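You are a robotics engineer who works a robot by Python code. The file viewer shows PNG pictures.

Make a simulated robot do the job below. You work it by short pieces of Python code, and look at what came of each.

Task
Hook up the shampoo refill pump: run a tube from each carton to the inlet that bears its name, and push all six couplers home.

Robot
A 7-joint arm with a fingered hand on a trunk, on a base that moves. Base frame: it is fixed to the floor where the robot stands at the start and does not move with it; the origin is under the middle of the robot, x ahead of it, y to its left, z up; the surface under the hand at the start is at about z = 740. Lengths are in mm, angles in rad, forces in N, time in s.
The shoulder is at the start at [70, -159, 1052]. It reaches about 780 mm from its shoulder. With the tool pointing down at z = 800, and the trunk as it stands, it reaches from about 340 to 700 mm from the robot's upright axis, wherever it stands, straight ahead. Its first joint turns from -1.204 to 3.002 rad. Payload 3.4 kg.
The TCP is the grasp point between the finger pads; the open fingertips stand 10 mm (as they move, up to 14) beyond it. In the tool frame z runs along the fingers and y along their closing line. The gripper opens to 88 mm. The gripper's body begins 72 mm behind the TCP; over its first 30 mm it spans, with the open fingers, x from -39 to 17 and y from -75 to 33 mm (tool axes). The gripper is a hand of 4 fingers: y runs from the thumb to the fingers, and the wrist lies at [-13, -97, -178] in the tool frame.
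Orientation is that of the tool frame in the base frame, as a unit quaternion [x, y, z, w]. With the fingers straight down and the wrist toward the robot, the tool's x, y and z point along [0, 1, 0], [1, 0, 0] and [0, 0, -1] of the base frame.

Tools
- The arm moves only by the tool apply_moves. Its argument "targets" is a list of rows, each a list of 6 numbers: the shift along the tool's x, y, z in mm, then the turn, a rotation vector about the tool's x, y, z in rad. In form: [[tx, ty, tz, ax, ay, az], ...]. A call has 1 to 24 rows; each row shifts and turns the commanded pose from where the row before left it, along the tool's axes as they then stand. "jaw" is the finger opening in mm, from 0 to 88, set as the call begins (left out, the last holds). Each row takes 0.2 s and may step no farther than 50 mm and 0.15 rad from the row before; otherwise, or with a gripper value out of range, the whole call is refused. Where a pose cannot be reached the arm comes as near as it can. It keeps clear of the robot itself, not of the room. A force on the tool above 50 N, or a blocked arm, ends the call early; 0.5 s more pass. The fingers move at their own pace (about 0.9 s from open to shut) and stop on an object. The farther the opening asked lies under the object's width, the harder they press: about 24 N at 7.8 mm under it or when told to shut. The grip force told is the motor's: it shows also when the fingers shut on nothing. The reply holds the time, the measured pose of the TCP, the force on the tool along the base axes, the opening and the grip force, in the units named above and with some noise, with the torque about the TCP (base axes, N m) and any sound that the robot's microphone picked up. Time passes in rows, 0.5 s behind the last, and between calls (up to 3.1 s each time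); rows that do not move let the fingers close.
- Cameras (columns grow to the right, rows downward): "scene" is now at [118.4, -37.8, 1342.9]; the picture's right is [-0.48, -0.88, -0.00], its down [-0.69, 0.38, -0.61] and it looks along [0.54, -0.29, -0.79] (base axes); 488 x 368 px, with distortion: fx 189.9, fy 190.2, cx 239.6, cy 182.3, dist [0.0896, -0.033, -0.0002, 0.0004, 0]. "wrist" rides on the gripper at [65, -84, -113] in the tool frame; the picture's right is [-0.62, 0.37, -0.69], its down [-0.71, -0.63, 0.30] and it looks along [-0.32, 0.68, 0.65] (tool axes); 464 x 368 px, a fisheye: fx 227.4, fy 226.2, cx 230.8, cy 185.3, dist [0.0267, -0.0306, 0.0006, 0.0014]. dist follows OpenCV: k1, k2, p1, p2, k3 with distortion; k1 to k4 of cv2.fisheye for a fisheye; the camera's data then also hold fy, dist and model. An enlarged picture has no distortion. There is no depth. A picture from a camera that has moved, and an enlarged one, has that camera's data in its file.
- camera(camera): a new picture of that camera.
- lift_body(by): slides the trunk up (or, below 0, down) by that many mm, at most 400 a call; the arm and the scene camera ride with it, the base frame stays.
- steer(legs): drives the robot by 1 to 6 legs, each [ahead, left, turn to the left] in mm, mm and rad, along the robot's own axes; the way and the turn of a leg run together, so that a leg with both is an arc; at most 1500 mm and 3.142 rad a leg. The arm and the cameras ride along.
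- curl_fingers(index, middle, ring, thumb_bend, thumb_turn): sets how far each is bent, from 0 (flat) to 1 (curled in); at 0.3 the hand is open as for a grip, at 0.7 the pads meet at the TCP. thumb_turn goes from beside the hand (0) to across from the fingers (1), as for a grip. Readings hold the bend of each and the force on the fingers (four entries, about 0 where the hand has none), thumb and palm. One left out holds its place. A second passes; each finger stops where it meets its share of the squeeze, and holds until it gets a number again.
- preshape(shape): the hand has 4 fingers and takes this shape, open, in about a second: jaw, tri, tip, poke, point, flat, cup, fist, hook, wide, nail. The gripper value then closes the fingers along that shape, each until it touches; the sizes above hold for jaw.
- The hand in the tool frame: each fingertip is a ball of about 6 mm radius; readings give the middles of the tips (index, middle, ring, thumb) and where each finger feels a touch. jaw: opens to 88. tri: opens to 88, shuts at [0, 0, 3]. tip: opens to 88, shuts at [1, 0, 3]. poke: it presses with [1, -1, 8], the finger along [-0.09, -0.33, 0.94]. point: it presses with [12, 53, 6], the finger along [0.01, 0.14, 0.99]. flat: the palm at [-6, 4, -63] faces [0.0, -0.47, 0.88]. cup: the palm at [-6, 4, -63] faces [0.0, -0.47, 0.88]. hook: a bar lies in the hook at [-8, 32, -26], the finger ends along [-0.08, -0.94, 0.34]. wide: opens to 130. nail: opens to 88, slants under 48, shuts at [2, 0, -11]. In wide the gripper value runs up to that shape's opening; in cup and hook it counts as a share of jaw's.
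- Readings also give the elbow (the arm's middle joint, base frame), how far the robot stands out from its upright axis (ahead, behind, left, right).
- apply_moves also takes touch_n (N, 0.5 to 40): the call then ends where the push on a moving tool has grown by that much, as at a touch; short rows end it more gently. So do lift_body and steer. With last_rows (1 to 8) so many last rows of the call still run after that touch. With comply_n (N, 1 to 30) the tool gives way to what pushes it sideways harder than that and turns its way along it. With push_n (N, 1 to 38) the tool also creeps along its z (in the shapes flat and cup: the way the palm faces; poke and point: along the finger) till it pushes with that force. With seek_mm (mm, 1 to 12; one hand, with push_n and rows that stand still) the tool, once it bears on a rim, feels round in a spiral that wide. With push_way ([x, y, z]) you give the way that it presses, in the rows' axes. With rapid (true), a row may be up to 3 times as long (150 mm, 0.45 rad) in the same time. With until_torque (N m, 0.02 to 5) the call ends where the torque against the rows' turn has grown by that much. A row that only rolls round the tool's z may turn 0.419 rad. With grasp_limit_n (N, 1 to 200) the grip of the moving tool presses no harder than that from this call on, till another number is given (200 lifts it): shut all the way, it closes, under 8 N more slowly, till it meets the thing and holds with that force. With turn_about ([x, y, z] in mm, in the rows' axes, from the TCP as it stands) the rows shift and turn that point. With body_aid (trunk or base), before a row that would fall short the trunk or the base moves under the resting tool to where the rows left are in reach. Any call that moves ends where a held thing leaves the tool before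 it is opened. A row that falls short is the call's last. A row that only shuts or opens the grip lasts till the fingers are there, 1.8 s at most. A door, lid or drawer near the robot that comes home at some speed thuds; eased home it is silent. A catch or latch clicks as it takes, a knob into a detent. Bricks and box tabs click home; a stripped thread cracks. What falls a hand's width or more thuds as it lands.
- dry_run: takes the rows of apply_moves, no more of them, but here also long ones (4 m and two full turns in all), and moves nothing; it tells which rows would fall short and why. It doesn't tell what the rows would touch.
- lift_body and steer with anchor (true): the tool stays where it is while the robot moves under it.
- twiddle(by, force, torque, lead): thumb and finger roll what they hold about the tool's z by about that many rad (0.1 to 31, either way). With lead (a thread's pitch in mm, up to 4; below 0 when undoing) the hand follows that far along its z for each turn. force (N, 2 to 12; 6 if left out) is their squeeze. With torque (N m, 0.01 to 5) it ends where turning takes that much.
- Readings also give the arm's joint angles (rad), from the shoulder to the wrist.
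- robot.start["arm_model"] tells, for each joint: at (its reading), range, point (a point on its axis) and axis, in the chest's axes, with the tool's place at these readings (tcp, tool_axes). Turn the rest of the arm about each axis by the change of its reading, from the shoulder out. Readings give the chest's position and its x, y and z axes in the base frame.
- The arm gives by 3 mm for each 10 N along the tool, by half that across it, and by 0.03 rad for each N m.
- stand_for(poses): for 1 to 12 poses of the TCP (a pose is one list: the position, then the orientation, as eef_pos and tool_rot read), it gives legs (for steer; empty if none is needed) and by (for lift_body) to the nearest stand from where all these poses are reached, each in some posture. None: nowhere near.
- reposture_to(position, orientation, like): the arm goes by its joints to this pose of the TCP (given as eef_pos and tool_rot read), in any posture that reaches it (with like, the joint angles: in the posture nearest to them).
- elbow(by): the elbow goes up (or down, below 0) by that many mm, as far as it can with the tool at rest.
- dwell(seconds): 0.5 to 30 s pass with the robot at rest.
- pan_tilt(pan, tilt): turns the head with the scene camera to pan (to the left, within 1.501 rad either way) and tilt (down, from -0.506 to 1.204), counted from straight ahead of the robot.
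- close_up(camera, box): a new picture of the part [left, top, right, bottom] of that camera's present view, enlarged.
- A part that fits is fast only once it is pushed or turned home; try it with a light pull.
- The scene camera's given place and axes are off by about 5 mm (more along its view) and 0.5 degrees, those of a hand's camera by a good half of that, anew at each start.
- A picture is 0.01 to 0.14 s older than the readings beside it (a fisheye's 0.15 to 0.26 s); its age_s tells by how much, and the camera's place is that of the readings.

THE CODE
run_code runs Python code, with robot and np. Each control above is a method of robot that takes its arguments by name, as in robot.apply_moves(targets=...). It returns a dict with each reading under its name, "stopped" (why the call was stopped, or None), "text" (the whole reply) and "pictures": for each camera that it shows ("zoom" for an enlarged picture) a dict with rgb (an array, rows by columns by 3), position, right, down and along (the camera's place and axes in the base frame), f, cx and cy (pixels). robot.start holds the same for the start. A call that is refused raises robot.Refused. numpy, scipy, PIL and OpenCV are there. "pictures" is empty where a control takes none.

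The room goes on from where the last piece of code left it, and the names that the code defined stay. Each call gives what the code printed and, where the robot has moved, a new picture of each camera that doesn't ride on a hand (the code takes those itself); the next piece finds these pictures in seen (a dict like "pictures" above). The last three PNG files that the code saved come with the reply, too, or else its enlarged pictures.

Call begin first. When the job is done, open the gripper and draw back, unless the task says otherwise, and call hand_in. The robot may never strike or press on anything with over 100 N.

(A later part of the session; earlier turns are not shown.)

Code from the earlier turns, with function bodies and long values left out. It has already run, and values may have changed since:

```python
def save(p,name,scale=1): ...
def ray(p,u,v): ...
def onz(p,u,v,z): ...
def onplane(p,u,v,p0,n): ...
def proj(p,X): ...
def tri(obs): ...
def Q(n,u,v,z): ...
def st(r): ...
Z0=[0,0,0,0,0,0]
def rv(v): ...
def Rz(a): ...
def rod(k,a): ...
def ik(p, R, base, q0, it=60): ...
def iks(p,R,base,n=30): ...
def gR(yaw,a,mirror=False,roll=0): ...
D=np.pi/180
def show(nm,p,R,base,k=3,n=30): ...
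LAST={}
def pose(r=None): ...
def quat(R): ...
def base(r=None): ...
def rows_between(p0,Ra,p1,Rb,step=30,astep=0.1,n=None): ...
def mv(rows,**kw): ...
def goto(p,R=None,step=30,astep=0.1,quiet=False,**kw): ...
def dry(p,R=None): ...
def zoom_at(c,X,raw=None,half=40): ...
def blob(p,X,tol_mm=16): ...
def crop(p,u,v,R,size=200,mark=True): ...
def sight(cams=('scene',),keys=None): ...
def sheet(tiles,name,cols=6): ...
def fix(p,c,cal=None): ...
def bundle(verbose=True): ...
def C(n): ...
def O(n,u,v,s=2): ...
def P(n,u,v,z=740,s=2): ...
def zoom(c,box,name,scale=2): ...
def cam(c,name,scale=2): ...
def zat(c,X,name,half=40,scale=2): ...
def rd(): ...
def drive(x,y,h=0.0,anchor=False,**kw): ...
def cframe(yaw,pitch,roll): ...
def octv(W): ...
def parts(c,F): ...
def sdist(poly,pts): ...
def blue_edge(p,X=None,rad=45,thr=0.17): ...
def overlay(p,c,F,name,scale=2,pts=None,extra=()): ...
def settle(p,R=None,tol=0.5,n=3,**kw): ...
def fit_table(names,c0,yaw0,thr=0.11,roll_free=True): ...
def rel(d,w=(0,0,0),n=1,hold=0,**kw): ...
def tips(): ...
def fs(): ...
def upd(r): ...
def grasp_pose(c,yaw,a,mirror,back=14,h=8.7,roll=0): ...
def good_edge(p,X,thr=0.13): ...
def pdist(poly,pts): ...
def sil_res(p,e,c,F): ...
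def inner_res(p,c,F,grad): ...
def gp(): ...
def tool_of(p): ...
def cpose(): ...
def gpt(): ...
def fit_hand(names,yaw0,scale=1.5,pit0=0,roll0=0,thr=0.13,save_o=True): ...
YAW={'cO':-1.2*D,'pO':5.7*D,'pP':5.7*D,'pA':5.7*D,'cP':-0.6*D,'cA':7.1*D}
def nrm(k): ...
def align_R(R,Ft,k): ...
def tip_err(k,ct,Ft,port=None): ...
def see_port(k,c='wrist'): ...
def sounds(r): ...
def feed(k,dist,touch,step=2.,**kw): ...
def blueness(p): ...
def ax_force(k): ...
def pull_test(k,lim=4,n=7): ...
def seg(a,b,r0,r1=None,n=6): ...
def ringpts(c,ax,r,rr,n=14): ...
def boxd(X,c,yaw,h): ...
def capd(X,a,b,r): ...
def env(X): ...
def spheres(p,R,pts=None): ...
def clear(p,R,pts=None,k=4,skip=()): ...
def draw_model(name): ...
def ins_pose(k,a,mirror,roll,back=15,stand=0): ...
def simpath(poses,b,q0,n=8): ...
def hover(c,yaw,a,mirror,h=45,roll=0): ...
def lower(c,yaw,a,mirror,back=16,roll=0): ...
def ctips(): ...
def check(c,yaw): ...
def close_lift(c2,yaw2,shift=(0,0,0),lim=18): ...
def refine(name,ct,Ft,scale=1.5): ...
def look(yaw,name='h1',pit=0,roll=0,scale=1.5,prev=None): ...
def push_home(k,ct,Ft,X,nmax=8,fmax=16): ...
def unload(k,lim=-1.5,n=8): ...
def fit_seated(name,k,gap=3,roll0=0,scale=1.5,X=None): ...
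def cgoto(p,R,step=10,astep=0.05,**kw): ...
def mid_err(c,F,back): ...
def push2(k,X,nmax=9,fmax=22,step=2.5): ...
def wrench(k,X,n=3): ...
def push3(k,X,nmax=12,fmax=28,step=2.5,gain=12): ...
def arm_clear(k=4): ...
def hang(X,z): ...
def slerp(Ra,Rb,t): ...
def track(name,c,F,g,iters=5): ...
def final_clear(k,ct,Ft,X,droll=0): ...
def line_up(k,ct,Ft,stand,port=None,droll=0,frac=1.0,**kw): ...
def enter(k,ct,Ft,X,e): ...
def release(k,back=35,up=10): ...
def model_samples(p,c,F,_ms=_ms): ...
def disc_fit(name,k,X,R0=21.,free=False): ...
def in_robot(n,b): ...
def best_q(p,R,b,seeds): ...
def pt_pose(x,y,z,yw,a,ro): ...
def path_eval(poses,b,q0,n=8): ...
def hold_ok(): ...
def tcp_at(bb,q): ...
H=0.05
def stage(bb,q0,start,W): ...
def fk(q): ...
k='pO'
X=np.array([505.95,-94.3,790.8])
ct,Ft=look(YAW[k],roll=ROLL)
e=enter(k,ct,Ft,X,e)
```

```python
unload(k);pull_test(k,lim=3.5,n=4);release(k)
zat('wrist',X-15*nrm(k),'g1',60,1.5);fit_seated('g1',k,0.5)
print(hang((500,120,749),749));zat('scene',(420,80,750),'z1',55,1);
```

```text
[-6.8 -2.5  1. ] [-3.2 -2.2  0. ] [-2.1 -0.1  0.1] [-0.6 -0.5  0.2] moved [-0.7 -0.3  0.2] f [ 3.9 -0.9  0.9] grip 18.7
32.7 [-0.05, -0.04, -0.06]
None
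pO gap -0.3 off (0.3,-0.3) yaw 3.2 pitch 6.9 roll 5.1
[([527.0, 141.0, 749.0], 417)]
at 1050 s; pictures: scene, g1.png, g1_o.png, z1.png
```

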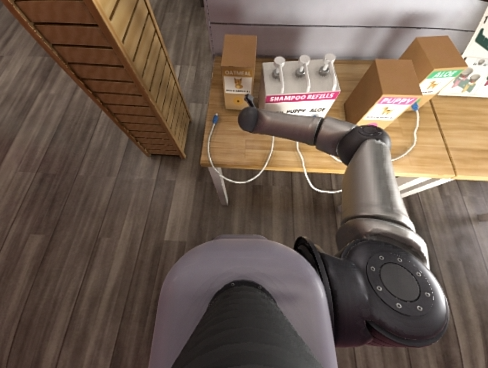

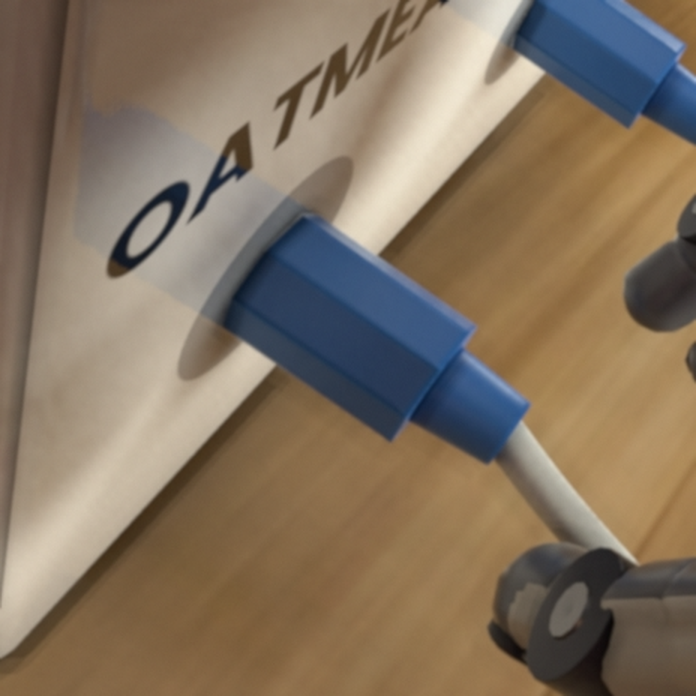

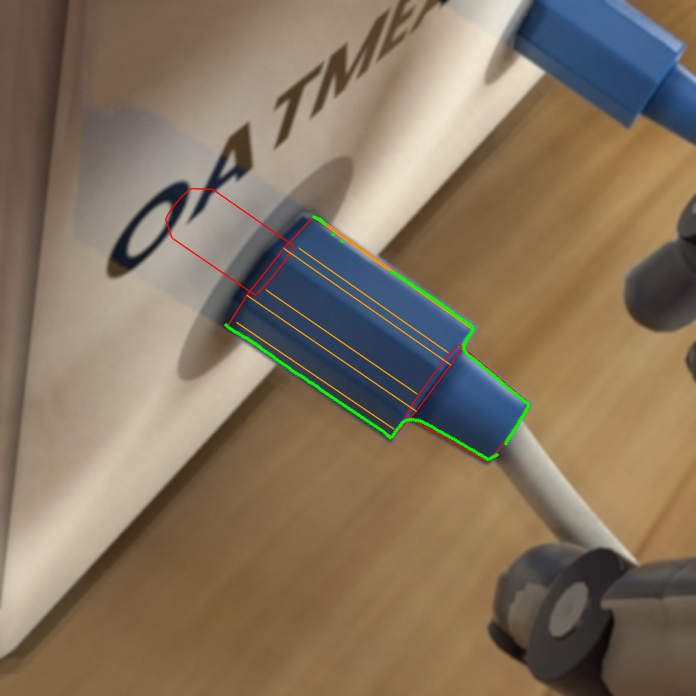

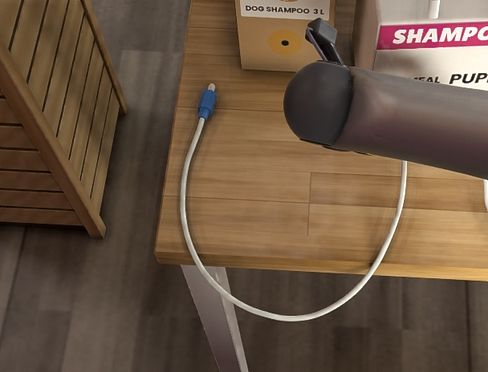

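```python
k='cO';c=np.array([543,139,748.7]);yaw=-10*D;q=LAST['joint angles']
pg,Rg=grasp_pose(c,yaw,20*D,False,15);ROLL=-10*D
pi_,Ri_=ins_pose(k,21*D,False,ROLL,stand=64);pf_,Rf_=ins_pose(k,21*D,False,ROLL,stand=0)
for bb in ((-20,170,H,1140),(0,220,H,1140),(-30,260,H,1140),(0,250,-0.15,1140)):
    print(bb);q1=ik(pg+[-22,0,45],Rg,bb,np.array(q))[0]
    simpath([(pg,Rg),(pi_,Ri_),(pf_,Rf_)],bb,q1,4)
print(clear(pf_,Rf_,k=5))
```

```text
(-20, 170, 0.05, 1140)
  e0.000 m0.12 q6min1.77 [ 1.13  0.11  1.49  1.02  0.75  1.77 -0.2 ] elb [ 310.   27. 1018.] wr [472. 249. 914.] (55, 'palm', 'table')
  e0.000 m0.11 q6min1.81 [ 1.22  0.45  1.38  1.5   0.68  1.9  -0.26] elb [ 308.  -68. 1045.] wr [435. 174. 936.] (62, 'fing', 'pump')
  e0.000 m0.15 q6min1.74 [ 1.25  0.31  1.39  1.15  0.68  1.74 -0.43] elb [ 319.  -31. 1048.] wr [499. 172. 936.] (13, 'fing', 'cO')
(0, 220, 0.05, 1140)
  e0.000 m0.10 q6min1.80 [ 1.12  0.32  1.48  1.3   0.75  1.8  -0.15] elb [ 326.   17. 1019.] wr [472. 249. 914.] (55, 'palm', 'table')
  e0.000 m0.13 q6min1.83 [ 1.22  0.63  1.36  1.67  0.64  1.88 -0.25] elb [ 310.  -66. 1052.] wr [435. 174. 936.] (62, 'fing', 'pump')
  e0.000 m0.16 q6min1.75 [ 1.25  0.51  1.38  1.36  0.66  1.75 -0.4 ] elb [ 326.  -34. 1054.] wr [499. 172. 936.] (13, 'fing', 'cO')
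(-30, 260, 0.05, 1140)
  e0.000 m0.19 q6min1.71 [ 1.15  0.37  1.47  1.22  0.74  1.71 -0.25] elb [ 296.   42. 1027.] wr [472. 249. 914.] (55, 'palm', 'table')
  e0.000 m0.24 q6min1.73 [ 1.24  0.69  1.36  1.58  0.62  1.76 -0.35] elb [ 274.  -39. 1060.] wr [435. 174. 936.] (62, 'fing', 'pump')
  e0.000 m0.27 q6min1.63 [ 1.26  0.53  1.38  1.23  0.65  1.63 -0.5 ] elb [ 294.   -0. 1058.] wr [499. 172. 936.] (13, 'fing', 'cO')
(0, 250, -0.15, 1140)
  e0.000 m0.16 q6min1.74 [ 1.14  0.12  1.44  1.15  0.7   1.74 -0.26] elb [ 295.   39. 1019.] wr [472. 249. 914.] (55, 'palm', 'table')
  e0.000 m0.20 q6min1.76 [ 1.25  0.44  1.32  1.55  0.61  1.8  -0.35] elb [ 278.  -46. 1051.] wr [435. 174. 936.] (62, 'fing', 'pump')
  e0.000 m0.24 q6min1.66 [ 1.27  0.28  1.35  1.19  0.63  1.66 -0.5 ] elb [ 296.   -6. 1052.] wr [499. 172. 936.] (13, 'fing', 'cO')
[(13, 'fing', 'cO'), (13, 'thumb', 'cO'), (23, 'palm', 'cO'), (35, 'flange', 'cO'), (37, 'ring', 'cO')]
at 1050 s; pictures: none, as the robot has not moved
```

```python
goto((420,-100,870),gR(0,20*D),step=12,astep=0.06)
b=base();drive(b[0],240,b[2],touch_n=8);drive(-20,240,base()[2],touch_n=8)
mv([Z0]*2,jaw=36);d_=cframe(yaw,0,0)[:,0]
goto(pg-22*d_+[0,0,45],Rg,step=12,astep=0.06);rd();print(arm_clear())
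zat('wrist',c,'g1',70,1);c,yaw=fit_table(['g1'],c,yaw)
```

```text
at [419.  -99.7 872.7] err [-1.   0.3  2.7] aerr 0.009 F [0.0, -0.1, 0.5] q [ 1.44  0.54  1.42  1.7   0.91  1.89 -0.25] elb [ 225. -257. 1098.]
base [-108.4    240.       0.044 1136.5  ] tcp [420.8, 140.7, 871.0]
base [ -21.8    239.8      0.045 1136.8  ] tcp [505.8, 141.8, 872.8]
at [505.4 144.1 796.4] err [ 0.  -0.5 -0.1] aerr 0.002 F [-0.3, -0.8, -0.3] q [ 1.38  0.39  1.27  1.46  1.    1.77 -0.06] elb [ 317.   15. 1076.]
[(59, 'fing', 'table'), (63, 'ring', 'table'), (63, 'thumb', 'table'), (86, 'fing', 'cO')]
fit c [540.9 137.6 748.7] yaw/roll deg [-10.6 157.6] median|r| 0.33
at 1063 s; pictures: scene, g1.png, g1_o.png
```

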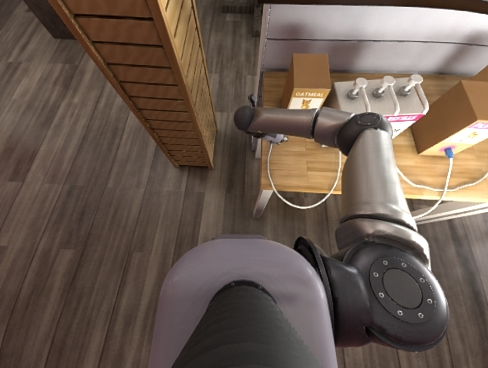

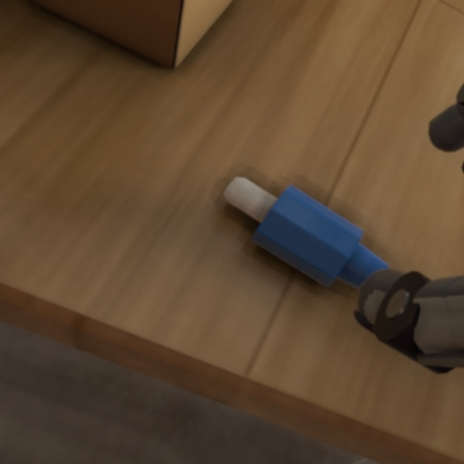

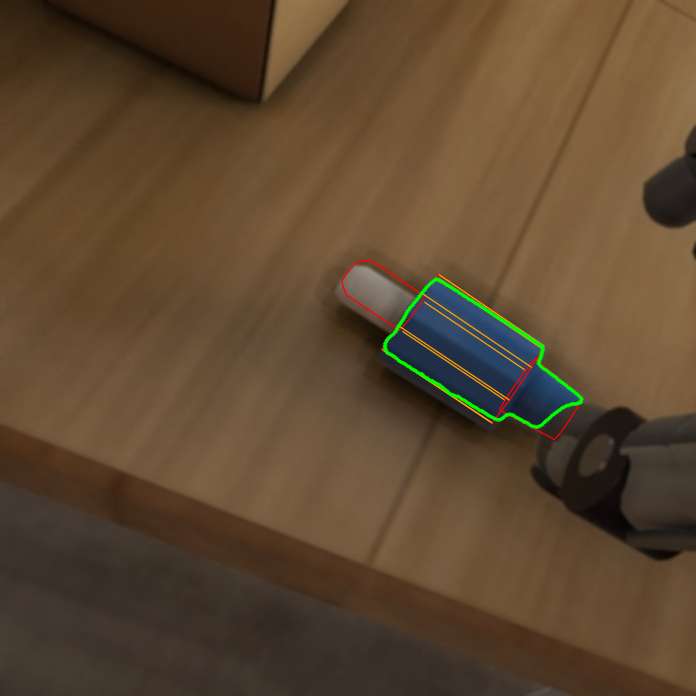

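```python
for th in (0.08,0.05): c_,y_=fit_table(['g1'],c,yaw,thr=th)
```

```text
fit c [541.1 138.5 748.7] yaw/roll deg [-8.8 22.7] median|r| 0.16
fit c [541.1 138.4 748.7] yaw/roll deg [-9.  11.4] median|r| 0.08
at 1063 s; pictures: g1_o.png
```

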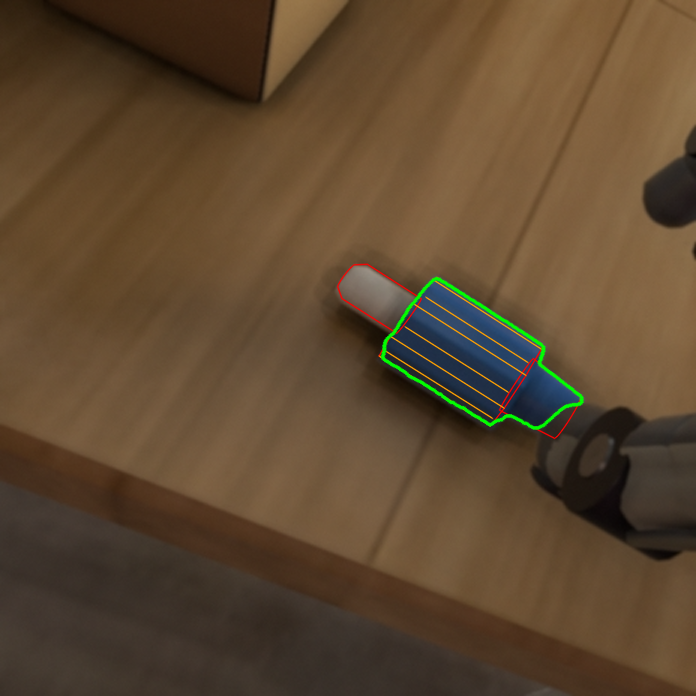

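```python
c,yaw=c_,y_
c2,yaw2=lower(c,yaw,20*D,False,back=15)
c2,yaw2=fit_table(['g2'],c,yaw,thr=0.06)
print(((ctips()-c2)@cframe(yaw2,0,0))[[0,1,3]].round(1),((ctips()-c)@cframe(yaw,0,0))[[0,1,3]].round(1))
```

```text
stopped in row 5: the force on the tool changed by as much as was asked; the commanded pose now lies on the row's line, as far along as the tool got
tcp [525.0, 139.8, 752.6] F [-0.3, -0.09, 2.13] open 35.5 grip 0.0 ff [0.0, 2.2, 0.0, 0.1, 0.1, 0.1] tips [[7.2, 24.3, 2.8], [-7.4, 24.8, 4.0], [-21.3, -6.1, -46.2], [-0.6, -25.6, 2.0]] touch [None, [-11.0, 23.5, 9.6], None, None]
fit c [539.9 138.6 748.7] yaw/roll deg [ -8.7 106.3] median|r| 0.20
[[ -7.9 -25.1   4.5]
 [-21.2 -25.6  -1.6]
 [-15.1  24.8   2.2]]
fit c [539.9 138.4 748.7] yaw/roll deg [-9.1  2.8] median|r| 0.21
[[ -7.8 -25.    4.5]
 [-21.1 -25.5  -1.6]
 [-15.4  24.9   2.2]] [[ -9.  -25.2   4.5]
 [-22.3 -25.7  -1.6]
 [-16.6  24.7   2.2]]
at 1067 s; pictures: scene, g2.png, g2_o.png
```

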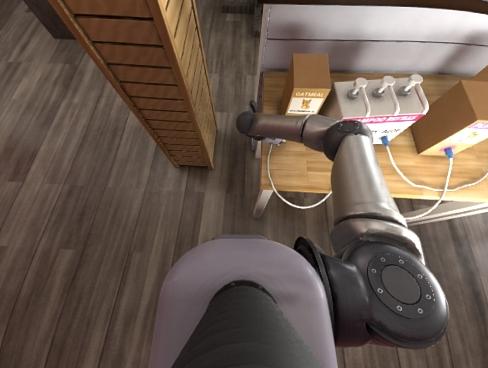

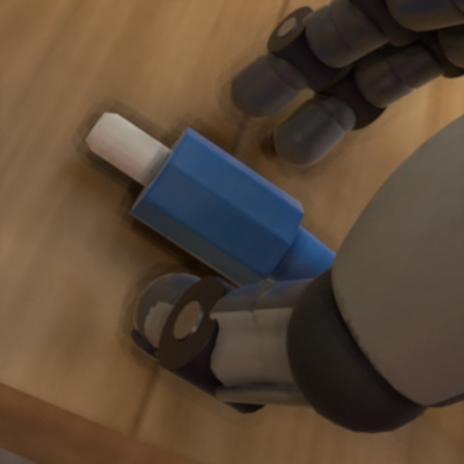

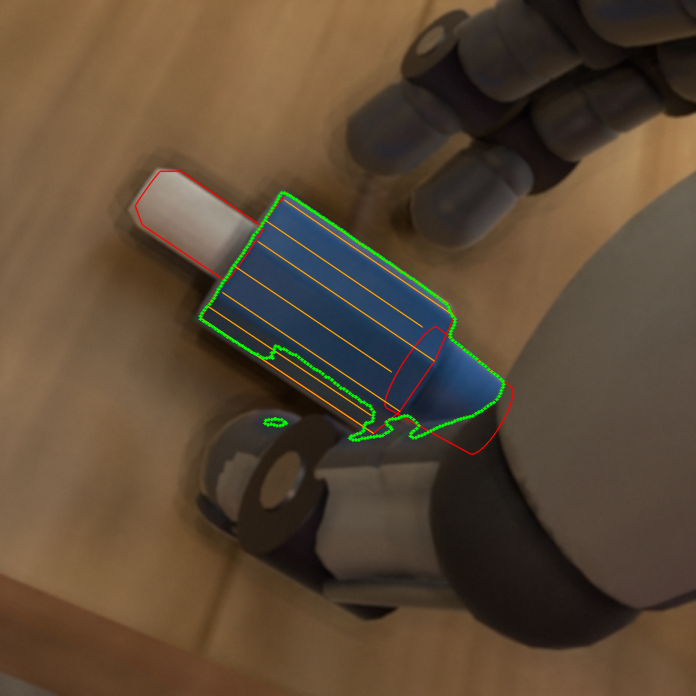

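```python
ct,Ft=close_lift(c2,yaw2,(0,0,0),lim=14)
```

```text
tcp [525.3, 139.8, 752.3] F [-0.29, 0.4, 1.38] open 11.5 grip 9.7 ff [4.6, 5.7, 0.0, 0.1, 9.6, 0.1] tips [[8.1, 10.5, 4.1], [-7.1, 10.8, 3.6], [-20.7, -4.3, -53.5], [-0.4, -15.1, 1.5]] touch [[7.8, 7.4, 3.8], [-7.8, 7.1, 4.7], None, [-0.4, -11.0, 3.7]]
[[ -6.2 -11.1   3.2]
 [-20.7 -11.4  -1.5]
 [-15.1  14.5   2.6]]
None
tcp [525.7, 140.3, 764.1] F [-0.26, -0.03, -0.29] open 10.4 grip 10.1 ff [5.6, 4.0, 0.1, 0.0, 9.7, 0.0] tips [[6.6, 10.7, 4.5], [-6.7, 11.0, 4.0], [-20.7, -3.5, -54.7], [-0.5, -15.4, 2.6]] touch [[5.6, 7.0, 3.2], [-6.1, 7.6, 3.4], None, [-0.1, -10.9, 3.2]]
face [541.7 140.5 761.5] tip [555.9 138.1 760.8] yaw/pitch/roll [-9.6 -2.7 -4.4] grip in coupler [-14.    0.   -0.9] med 0.08 n 78
refined tip [556.  138.4 762.3] yaw/pitch/roll [-8.7 -0.5  0.5] grip [-14.1   0.1  -1.3] score 46 of 66
in tool [13.4 -2.2  7.1] [ 0.938 -0.006  0.347] a_eff 20.3
at 1074 s; pictures: scene, h1_o.png
```

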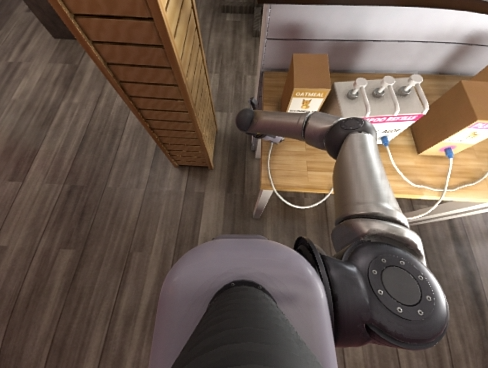

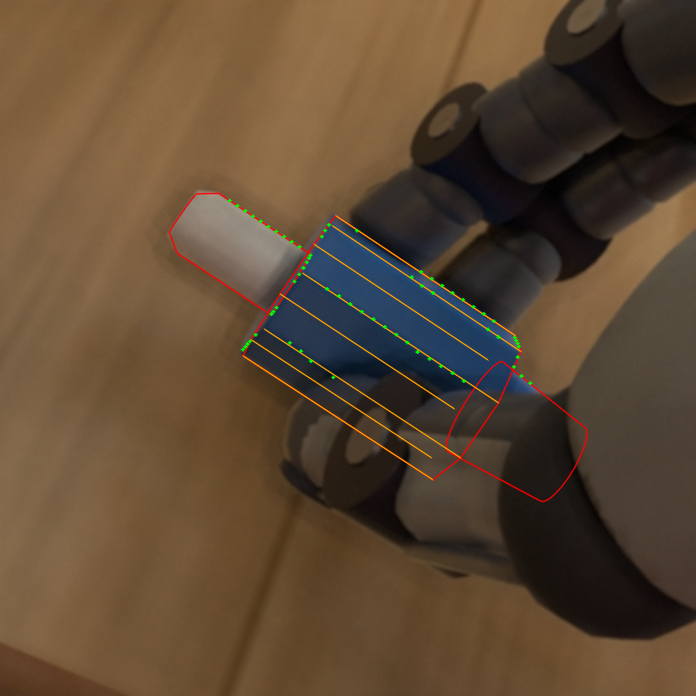

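```python
r=rel([0,0,-14],n=5,touch_n=1.5);print(r['stopped']);rd();fs()
mv([Z0]*4,jaw=27);rd();F0=cframe(yaw2,0,0)
rel(F0@[-3,0,0]);rd();fs()
zat('wrist',c2-18*F0[:,0],'g2',60,1);c2,yaw2=fit_table(['g2'],c2,yaw2,thr=0.06)
print(((ctips()-c2)@cframe(yaw2,0,0))[[0,1,3]].round(1))
```

```text
stopped in row 5: the force on the tool changed by as much as was asked; the commanded pose now lies on the row's line, as far along as the tool got
tcp [524.5, 140.2, 753.5] F [-0.08, -0.1, -0.07] open 10.5 grip 9.8 ff [5.2, 4.7, 0.0, 0.0, 9.5, 0.0] tips [[7.1, 11.1, 4.5], [-6.7, 11.0, 4.0], [-20.7, -3.5, -54.7], [-0.5, -15.4, 2.6]] touch [[7.3, 7.0, 4.0], [-7.4, 7.3, 3.6], None, [0.2, -11.1, 2.6]]
tcp [522.1, 139.9, 753.6] F [-0.2, -0.15, -0.29] open 24.5 grip 0.1 ff [0.0, 0.0, 0.0, 0.0, 0.0, 0.0] tips [[7.3, 18.6, 4.7], [-6.5, 19.9, 3.0], [-21.7, -5.9, -47.6], [0.1, -19.8, 3.0]] touch None
fit c [541.3 142.2 748.7] yaw/roll deg [ 5.6 57. ] median|r| 1.01
[[-14.2 -19.6   3.3]
 [-27.7 -17.4   0.2]
 [-11.7  19.4   2.2]]
at 1079 s; pictures: scene, g2.png, g2_o.png
```

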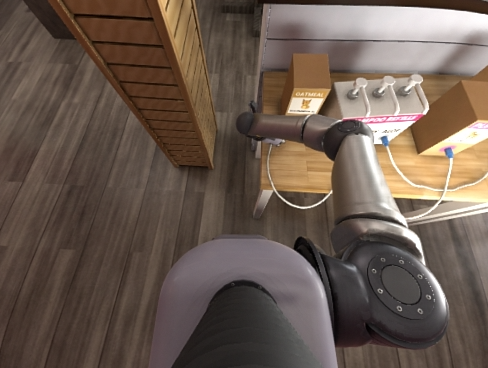

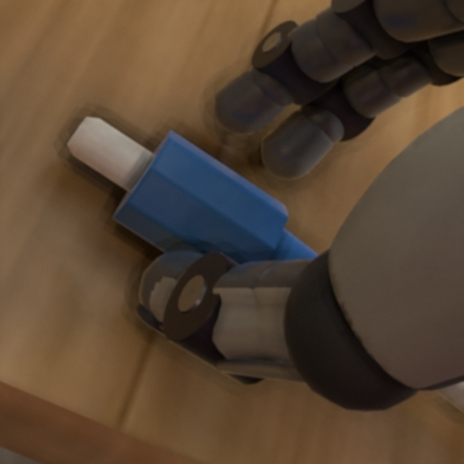

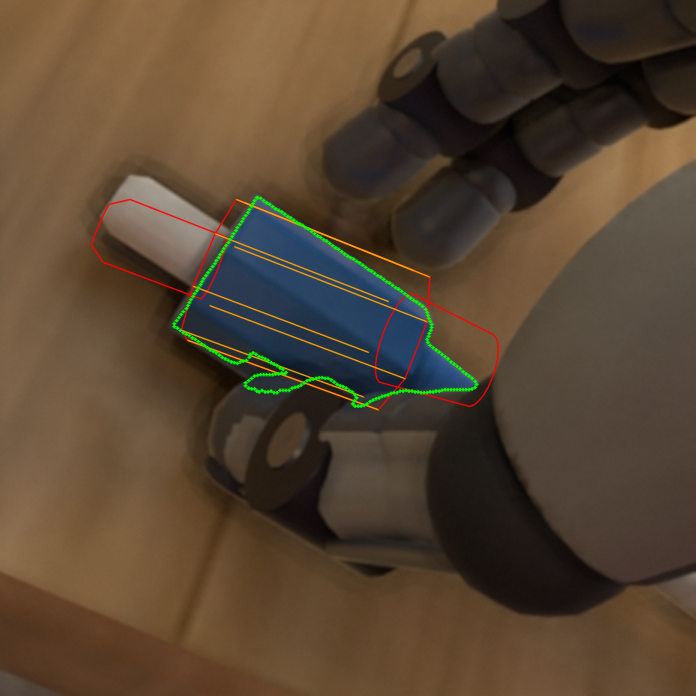

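```python
c2=np.array([540.5,140.3,748.7]);yaw2=-9*D
ct,Ft=close_lift(c2,yaw2,(0.3,0,-1.6),lim=14)
```

```text
[[ -9.5 -21.4   2.6]
 [-23.8 -22.8  -0.6]
 [-16.8  17.    1.5]] [0.0, 2.9, 0.0, 0.1, 0.0, 0.1]
tcp [522.4, 140.6, 752.6] F [0.42, -0.7, 2.24] open 11.6 grip 13.9 ff [8.0, 7.6, 0.1, 0.0, 13.6, 0.1] tips [[7.7, 9.6, 4.2], [-8.7, 12.2, 2.8], [-20.8, -3.6, -54.3], [0.1, -13.7, 3.0]] touch [[7.6, 7.1, 2.3], [-9.0, 8.3, 3.8], None, [0.8, -10.4, 3.0]]
[[ -9.7 -12.    2.6]
 [-25.6 -14.6  -1.6]
 [-17.2  11.3   1. ]]
None
tcp [522.3, 138.6, 762.2] F [0.11, 0.4, 0.19] open 10.6 grip 9.8 ff [6.8, 3.6, 0.0, 0.0, 10.5, 0.0] tips [[8.3, 10.9, 2.8], [-7.0, 10.9, 3.2], [-20.7, -3.9, -54.8], [0.7, -14.5, 3.5]] touch [[7.4, 7.0, 3.1], [-7.9, 7.6, 3.4], None, [0.3, -11.2, 2.6]]
face [540.9 139.1 760. ] tip [555.2 137.2 759.4] yaw/pitch/roll [-7.6 -2.3 -3.4] grip in coupler [-14.9  -0.1  -0.4] med 0.07 n 78
refined tip [555.3 137.1 760. ] yaw/pitch/roll [-7.6 -1.7 -0.5] grip [-15.1   0.1  -0.8] score 51 of 72
in tool [15.  -2.1  8. ] [ 0.93  -0.025  0.366] a_eff 21.4
at 1086 s; pictures: scene, h1_o.png
```

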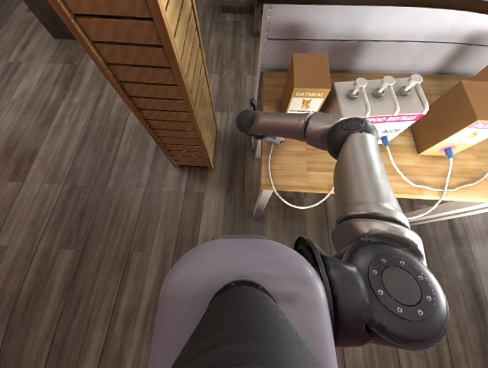

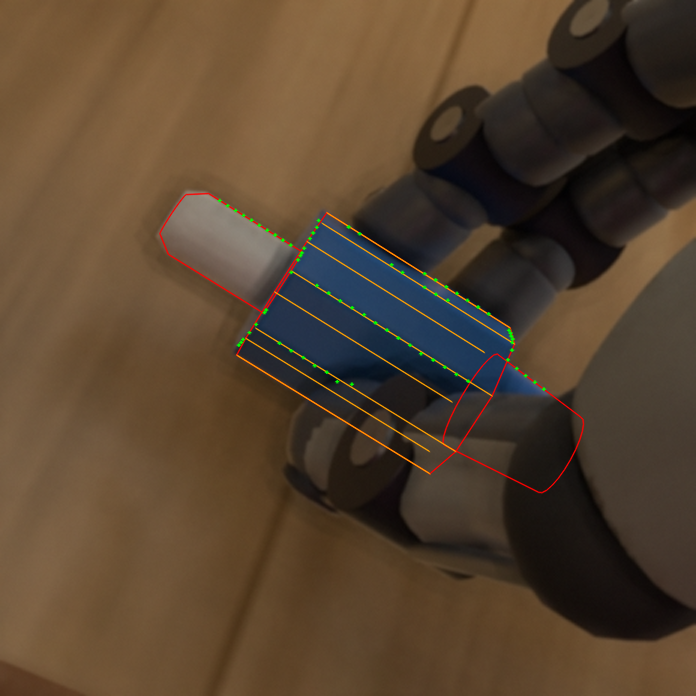

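```python
k='cO';ROLL=-10*D
pi_,Ri_=ins_pose(k,21*D,False,ROLL,stand=64)
goto(pose()[0]+[-5,-10,25],None,step=6);goto(pi_,Ri_,step=6,astep=0.04)
mv([Z0]*5,jaw=0,grasp_limit_n=19);ct,Ft=look(YAW[k],roll=ROLL);X=see_port(k);print(final_clear(k,ct,Ft,X));cam('scene','s1');
```

```text
at [520.  127.8 787.9] err [ 2.7 -0.8  0.7] aerr 0.000 F [-0.3, 0.7, -0.3] q [ 1.39  0.4   1.23  1.41  1.    1.71 -0.11] elb [ 320.   12. 1080.]
at [508.2  51.  793.3] err [ 0.5  2.4 -0.5] aerr 0.006 F [0.2, -0.2, -0.3] q [ 1.46  0.57  1.07  1.6   0.85  1.7  -0.18] elb [ 306.  -35. 1095.]
tcp [507.9, 50.9, 793.4] F [0.16, 0.05, -0.19] open 11.7 grip 13.5 ff [8.8, 4.3, 0.0, 0.0, 13.1, 0.1] tips [[5.9, 9.9, 3.2], [-7.0, 10.9, 3.2], [-20.7, -3.9, -54.8], [0.8, -14.5, 2.8]] touch [[5.9, 7.8, 3.0], [-7.3, 6.8, 2.9], None, [1.3, -11.3, 2.9]]
face [523.5  53.5 791.8] tip [537.9  52.9 791.9] yaw/pitch/roll [ -2.3   0.3 -15.2] grip in coupler [-15.5  -0.1  -0.7] med 0.06 n 91
refined tip [538.   52.7 792.5] yaw/pitch/roll [-2.8  0.9 -9.2] grip [-15.7  -0.1  -1. ] score 46 of 66
in tool [15.2 -1.7  7.5] [0.938 0.026 0.346] a_eff 20.2
port seen [587.8  49.8 792.1] vs [587.8  47.4 790.9] area 31
[(22, 'palm', 'cO'), (35, 'flange', 'cO'), (37, 'ring', 'cO')]
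at 1093 s; pictures: scene, h1_o.png, t.png, s1.png
```

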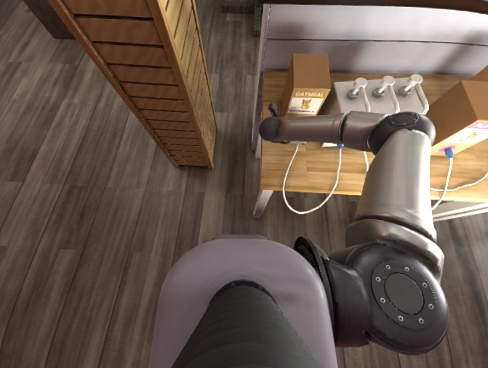

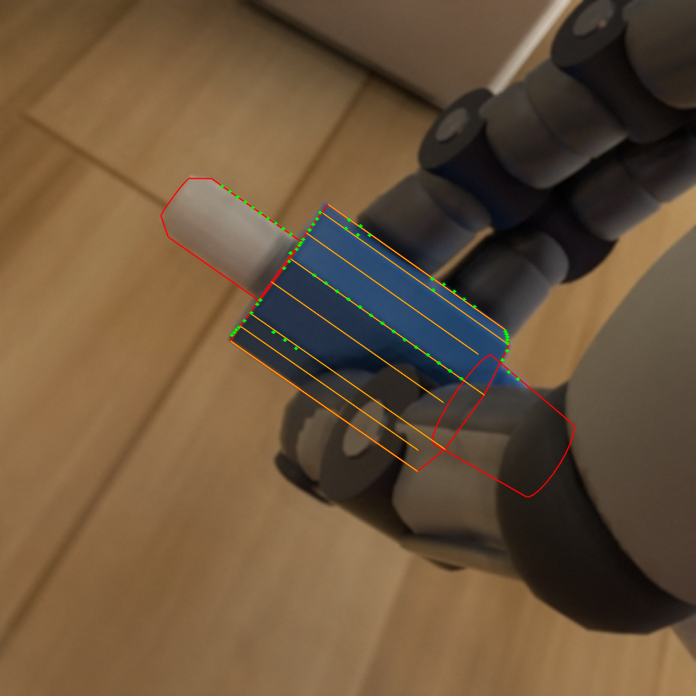

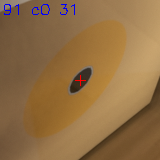

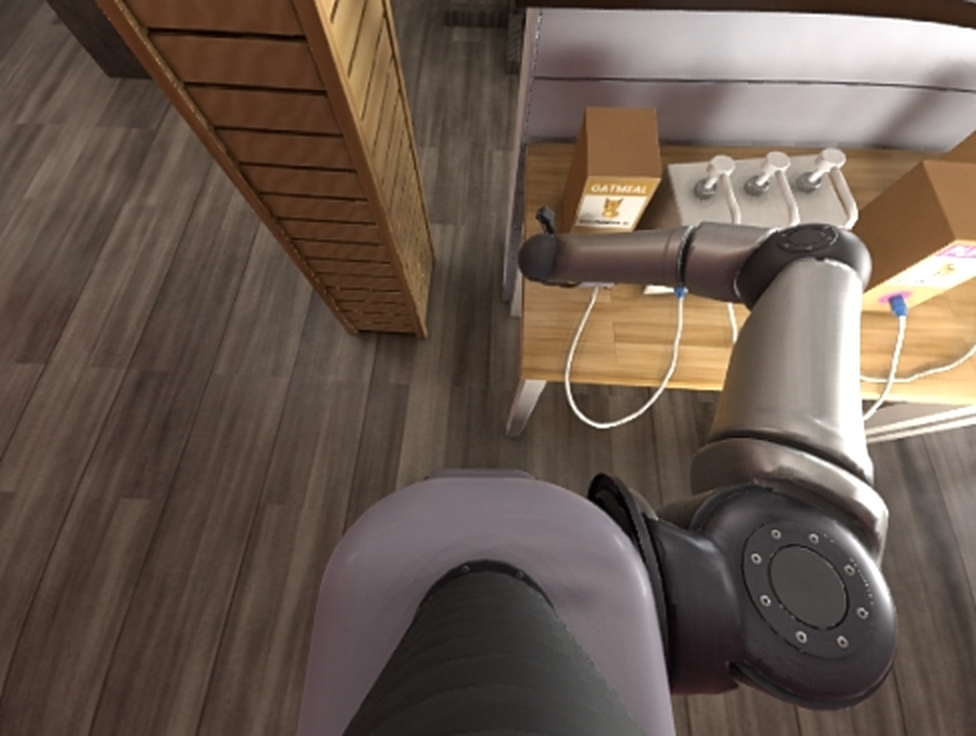

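```python
X=np.array([588.5,48.6,790.9])
line_up(k,ct,Ft,32,X,touch_n=3);ct,Ft=look(YAW[k],roll=ROLL)
e=line_up(k,ct,Ft,6,X,frac=.5,touch_n=3);print(arm_clear());zat('wrist',X-10*nrm(k),'g1',60,1.5);
```

```text
tip - port (along,left,up) [-32.3  -0.3   0.6] axis yaw -0.1 pitch 0.4
tcp [524.4, 47.6, 793.9] F [-0.33, 0.0, -0.41] open 9.2 grip 13.2 ff [7.9, 4.6, 0.1, 0.0, 12.9, 0.0] tips [[6.8, 9.5, 4.2], [-7.0, 10.9, 3.2], [-20.7, -3.9, -54.8], [-2.2, -13.8, 2.7]] touch [[7.6, 7.3, 4.2], [-7.4, 6.9, 3.5], None, [-1.0, -10.4, 3.1]]
face [541.2  49.4 789.6] tip [555.6  49.4 789. ] yaw/pitch/roll [  0.2  -2.3 -17. ] grip in coupler [-16.2  -0.1  -0.6] med 0.10 n 81
refined tip [555.6  49.5 789.8] yaw/pitch/roll [  0.8  -1.  -10.7] grip [-16.2   0.2  -0.6] score 45 of 63
in tool [14.2 -1.9  8.5] [ 0.932 -0.014  0.361] a_eff 21.2
tip - port (along,left,up) [-5.8 -0.8 -1.9] axis yaw 1.5 pitch -1.1
[(31, 'fing', 'cO'), (33, 'thumb', 'cO'), (38, 'cam', 'cO'), (41, 'palm', 'cO')]
at 1097 s; pictures: scene, h1_o.png, g1.png
```

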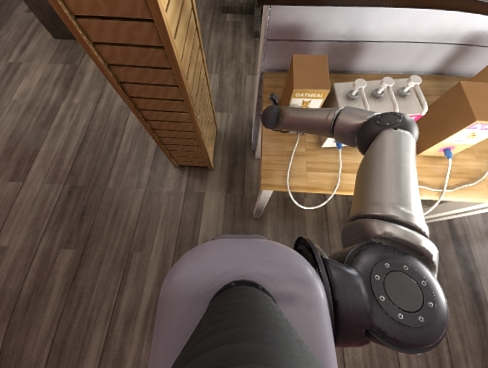

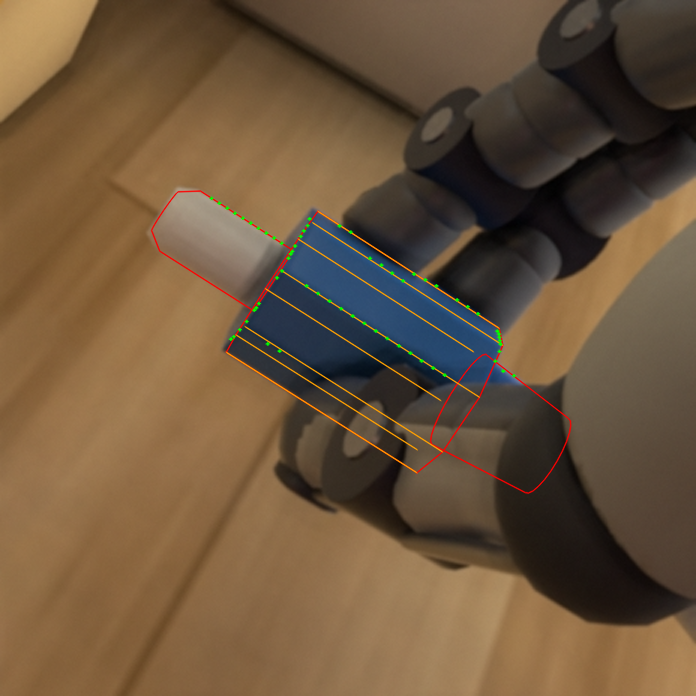

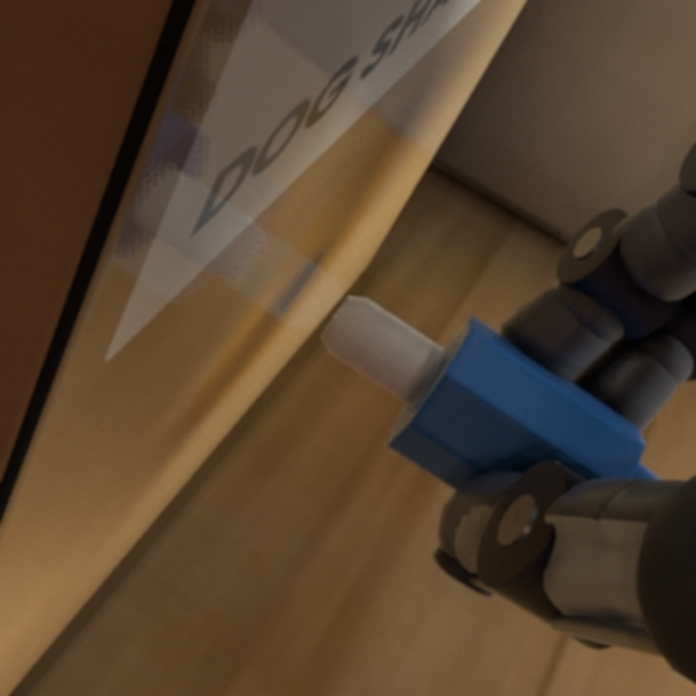

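```python
ct,Ft=look(YAW[k],roll=ROLL);e=tip_err(k,ct,Ft,X)
```

```text
tcp [552.6, 46.8, 792.8] F [0.09, -0.09, -0.24] open 9.3 grip 13.3 ff [8.8, 4.2, 0.0, 0.0, 12.9, 0.0] tips [[5.8, 10.2, 3.9], [-5.7, 11.2, 2.8], [-20.7, -3.9, -54.8], [-0.3, -13.7, 3.6]] touch [[5.7, 7.0, 3.1], [-6.1, 6.9, 3.1], None, [1.3, -10.5, 3.0]]
face [567.8  48.5 789. ] tip [582.2  48.1 788.7] yaw/pitch/roll [ -1.7  -1.3 -16.8] grip in coupler [-15.3   0.    0. ] med 0.11 n 83
refined tip [582.3  48.3 789.8] yaw/pitch/roll [-1.6 -0.3 -9.9] grip [-15.4  -0.   -0.6] score 39 of 56
in tool [14.5 -1.3  8.3] [0.935 0.019 0.353] a_eff 20.7
tip - port (along,left,up) [-6.2 -0.4 -1.1] axis yaw -0.4 pitch -0.3
at 1098 s; pictures: scene, h1_o.png
```

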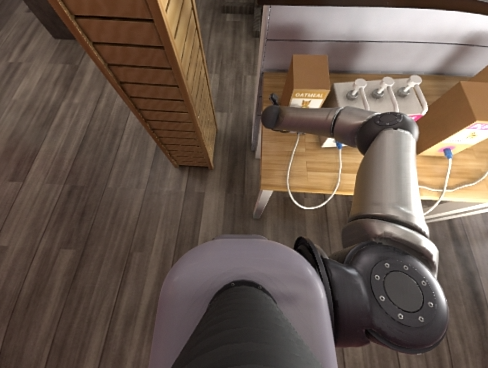

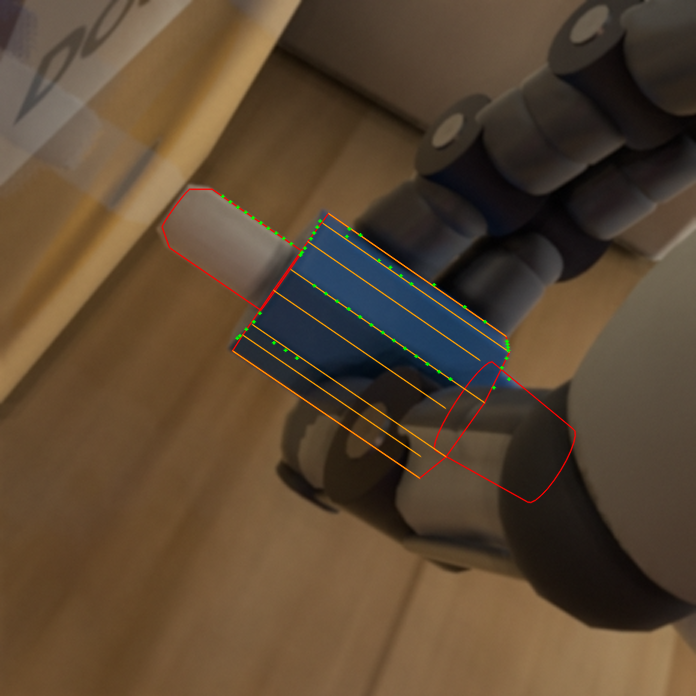

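```python
e=enter(k,ct,Ft,X,e)
if e[0]>3:
    ok=push3(k,X,nmax=10,fmax=14.5);print('snap',ok)
zat('wrist',X-10*nrm(k),'g1',60,1.5);
```

```text
tip - port (along,left,up) [-4.8 -0.6 -1. ] axis yaw -0.9 pitch -0.3
stopped in row 6: the force on the tool changed by as much as was asked; the commanded pose now lies on the row's line, as far along as the tool got [0.1, -0.5, -0.5]
[-0.88  -0.479 -0.95 ]
tip - port (along,left,up) [ 4.3 -2.   0.7] axis yaw -0.9 pitch -0.4
f [-1.4 -1.1 -0.9] M [ 0.02 -0.03 -0.  ]
[ 2.5  0.  -0.3] f [-4.2 -1.3  0.1] M [-0.   -0.01 -0.  ] ff 12.3 18.1 open 10.8 tips [[-17.7, -10.7, 5.2], [-24.2, 11.8, -1.6]]
[ 2.5  0.  -0.1] f [-3.3 -0.6 -0.1] M [ 0.   -0.03  0.01] ff 11.4 17.9 open 10.7 tips [[-14.1, -11.7, 6.0], [-21.3, 11.0, -1.0]]
[ 2.5 -0.1 -0.3] f [-6.  -0.9  0.4] M [-0.02  0.01 -0.01] ff 12.1 18.1 open 10.0 tips [[-14.3, -11.9, 5.2], [-20.2, 11.5, -1.5]]
[2.5 0.1 0.1] f [-8.7 -1.2  0.7] M [ 0.03  0.   -0.01] ff 12.3 18.4 open 10.0 tips [[-13.0, -11.9, 5.3], [-18.9, 11.6, -1.4]]
[2.5 0.2 0. ] f [-9.6 -0.6  0.4] M [ 0.01 -0.01 -0.01] ff 13.7 18.9 open 10.7 tips [[-14.5, -11.1, 4.4], [-18.0, 12.7, -0.3]]
[ 2.5  0.1 -0.1] f [-12.1  -0.2   0.8] M [ 0.01 -0.01 -0.02] ff 13.7 19.1 open 10.8 tips [[-13.1, -11.7, 3.9], [-18.0, 12.7, -0.5]]
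>> heard: snap
[ 2.5  0.2 -0.1] f [-10.5  -1.    1.6] M [ 0.01 -0.    0.01] ff 14.2 19.0 open 11.2 tips [[-9.7, -12.4, 2.8], [-14.6, 12.0, -1.6]]
snap True
at 1116 s; pictures: scene, g1.png
```

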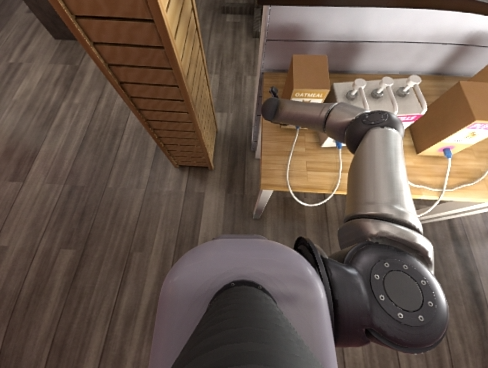

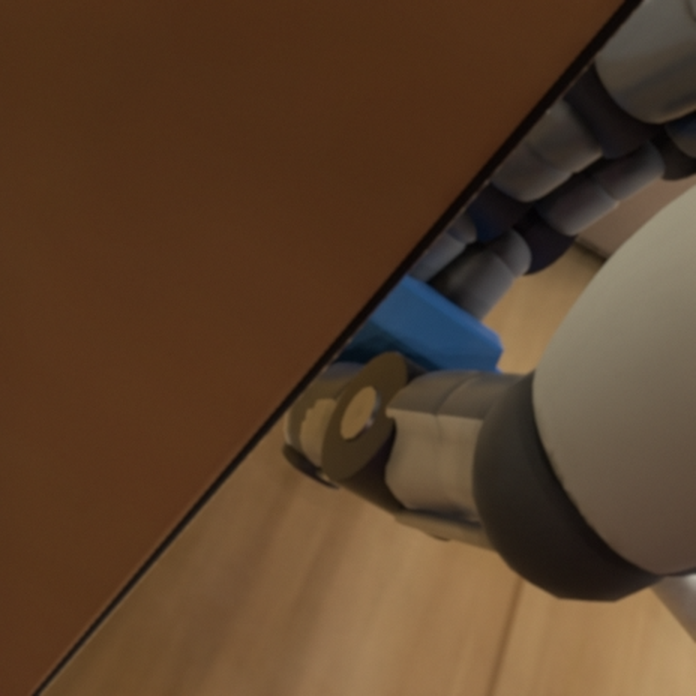

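```python
unload(k);pull_test(k,lim=3.5,n=4);release(k)
zat('wrist',X-15*nrm(k),'g1',60,1.5);fit_seated('g1',k,0.5)
```

```text
[-5.3  0.4  0.8] [-4.7 -1.   1. ] [-3.2 -0.5  1.1] [-1.5 -0.9  1.3] [0.  0.9 1.7] moved [-1.3 -0.6  0.8] f [1.9 0.3 1.4] grip 19.2
moved [-0.5  0.   0.6] f [ 5.2 -0.1  1.2] grip 19.3
34.5 [-0.33, 0.19, 0.03]
None
cO gap -1.1 off (0.1,-0.5) yaw 1.3 pitch 1.1 roll 3.2
at 1129 s; pictures: scene, g1.png, g1_o.png
```

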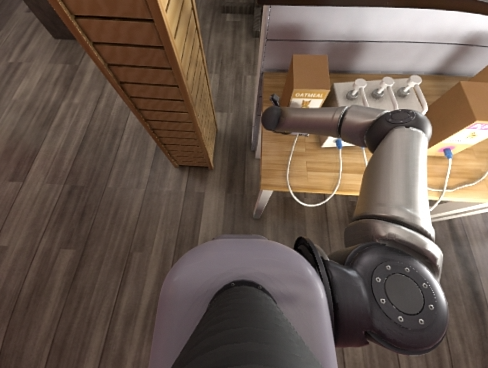

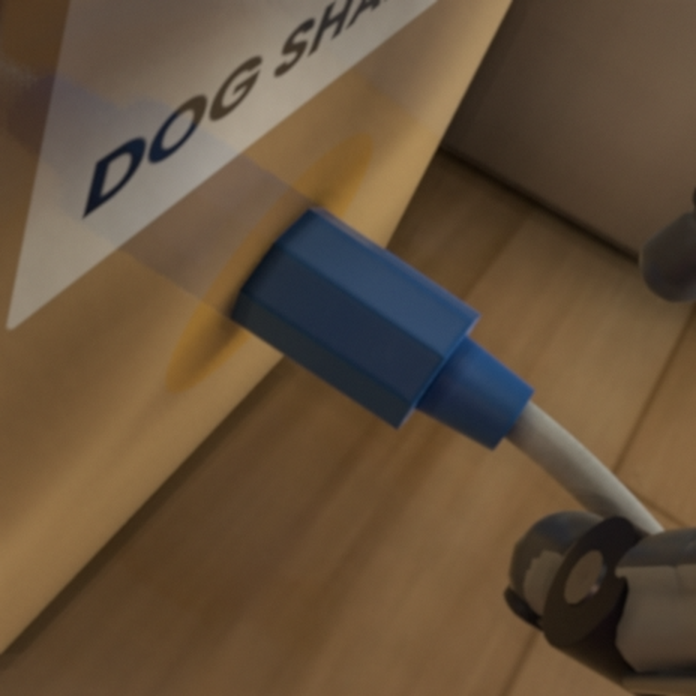

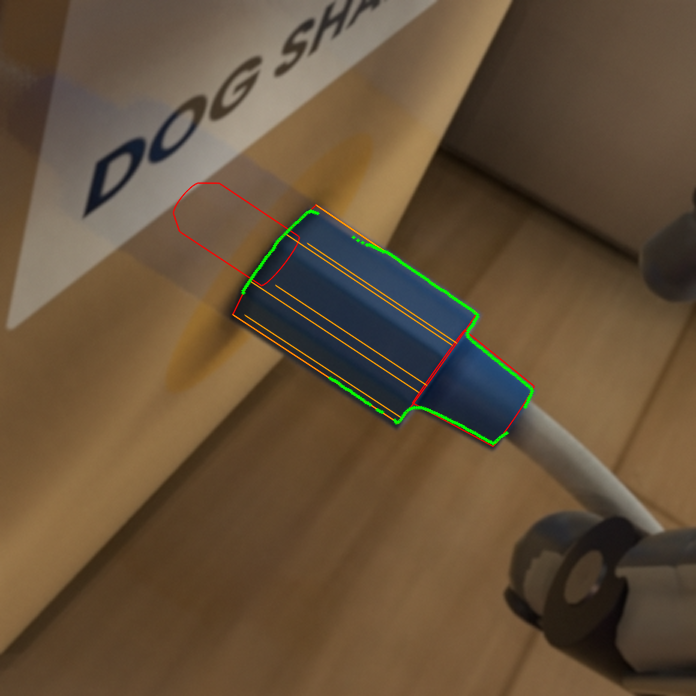

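```python
goto(pose()[0]+[-40,0,70],None,step=10);goto((450,60,1020),gR(20*D,30*D),step=15,astep=0.06)
upd(robot.preshape(shape='jaw'));mv([Z0]*5,jaw=88)
b=base();drive(-260,b[1],b[2],touch_n=8)
b=base();print(arm_clear())
tp=Rz(b[2])@np.array([330,-430,0])+[b[0],b[1],1120];dry(tp,gR(30*D,30*D))
```

```text
at [494.1  47.4 876. ] err [-0.7 -0.5  0.5] aerr 0.000 F [0.7, -0.8, -0.3] q [ 1.62  0.68  1.1   1.8   0.93  1.82 -0.23] elb [ 294.  -60. 1147.]
at [ 449.5   60.4 1019. ] err [-0.5  0.4 -1. ] aerr 0.004 F [0.7, 0.5, 0.4] q [ 2.09  1.1   1.14  2.36  0.98  1.69 -0.5 ] elb [ 199. -145. 1202.]
base [-258.1    239.4      0.038 1137.3  ] tcp [211.7, 58.0, 1018.8]
[(292, 'fing', 'spout'), (298, 'fing', 'table'), (308, 'ring', 'table'), (308, 'thumb', 'table')]
every row is in reach
fingertips at the last pose, as now bent (base frame): [[118.0, -216.0, 1121.0], [109.0, -224.0, 1113.0], [97.0, -231.0, 1109.0], [64.0, -134.0, 1120.0]]
at 1142 s; pictures: scene
```

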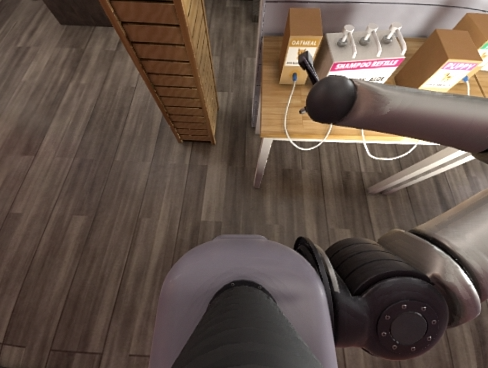

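```python
goto(tp,gR(30*D,30*D),step=25,astep=0.08)
b=base();drive(-230,-230,b[2],touch_n=8);upd(robot.dwell(seconds=3))
cam('scene','s1');zat('scene',(470,-60,800),'z1',50,2);zat('scene',(470,-470,800),'z2',55,2);
print(LAST['opening'],arm_clear(2))
```

```text
at [  88.3 -175.8 1119.1] err [ 0.3  1.9 -0.9] aerr 0.005 F [-0.5, -0.2, -1.0] q [ 2.44  2.07  1.52  2.27  1.21  1.72 -1.86] elb [-242. -175. 1054.]
base [-233.2   -236.8      0.025 1138.   ] tcp [107.6, -657.7, 1119.6]
87.2 [(430, 'fing', 'table'), (436, 'fing', 'cP')]
at 1159 s; pictures: scene, s1.png, z1.png, z2.png
```

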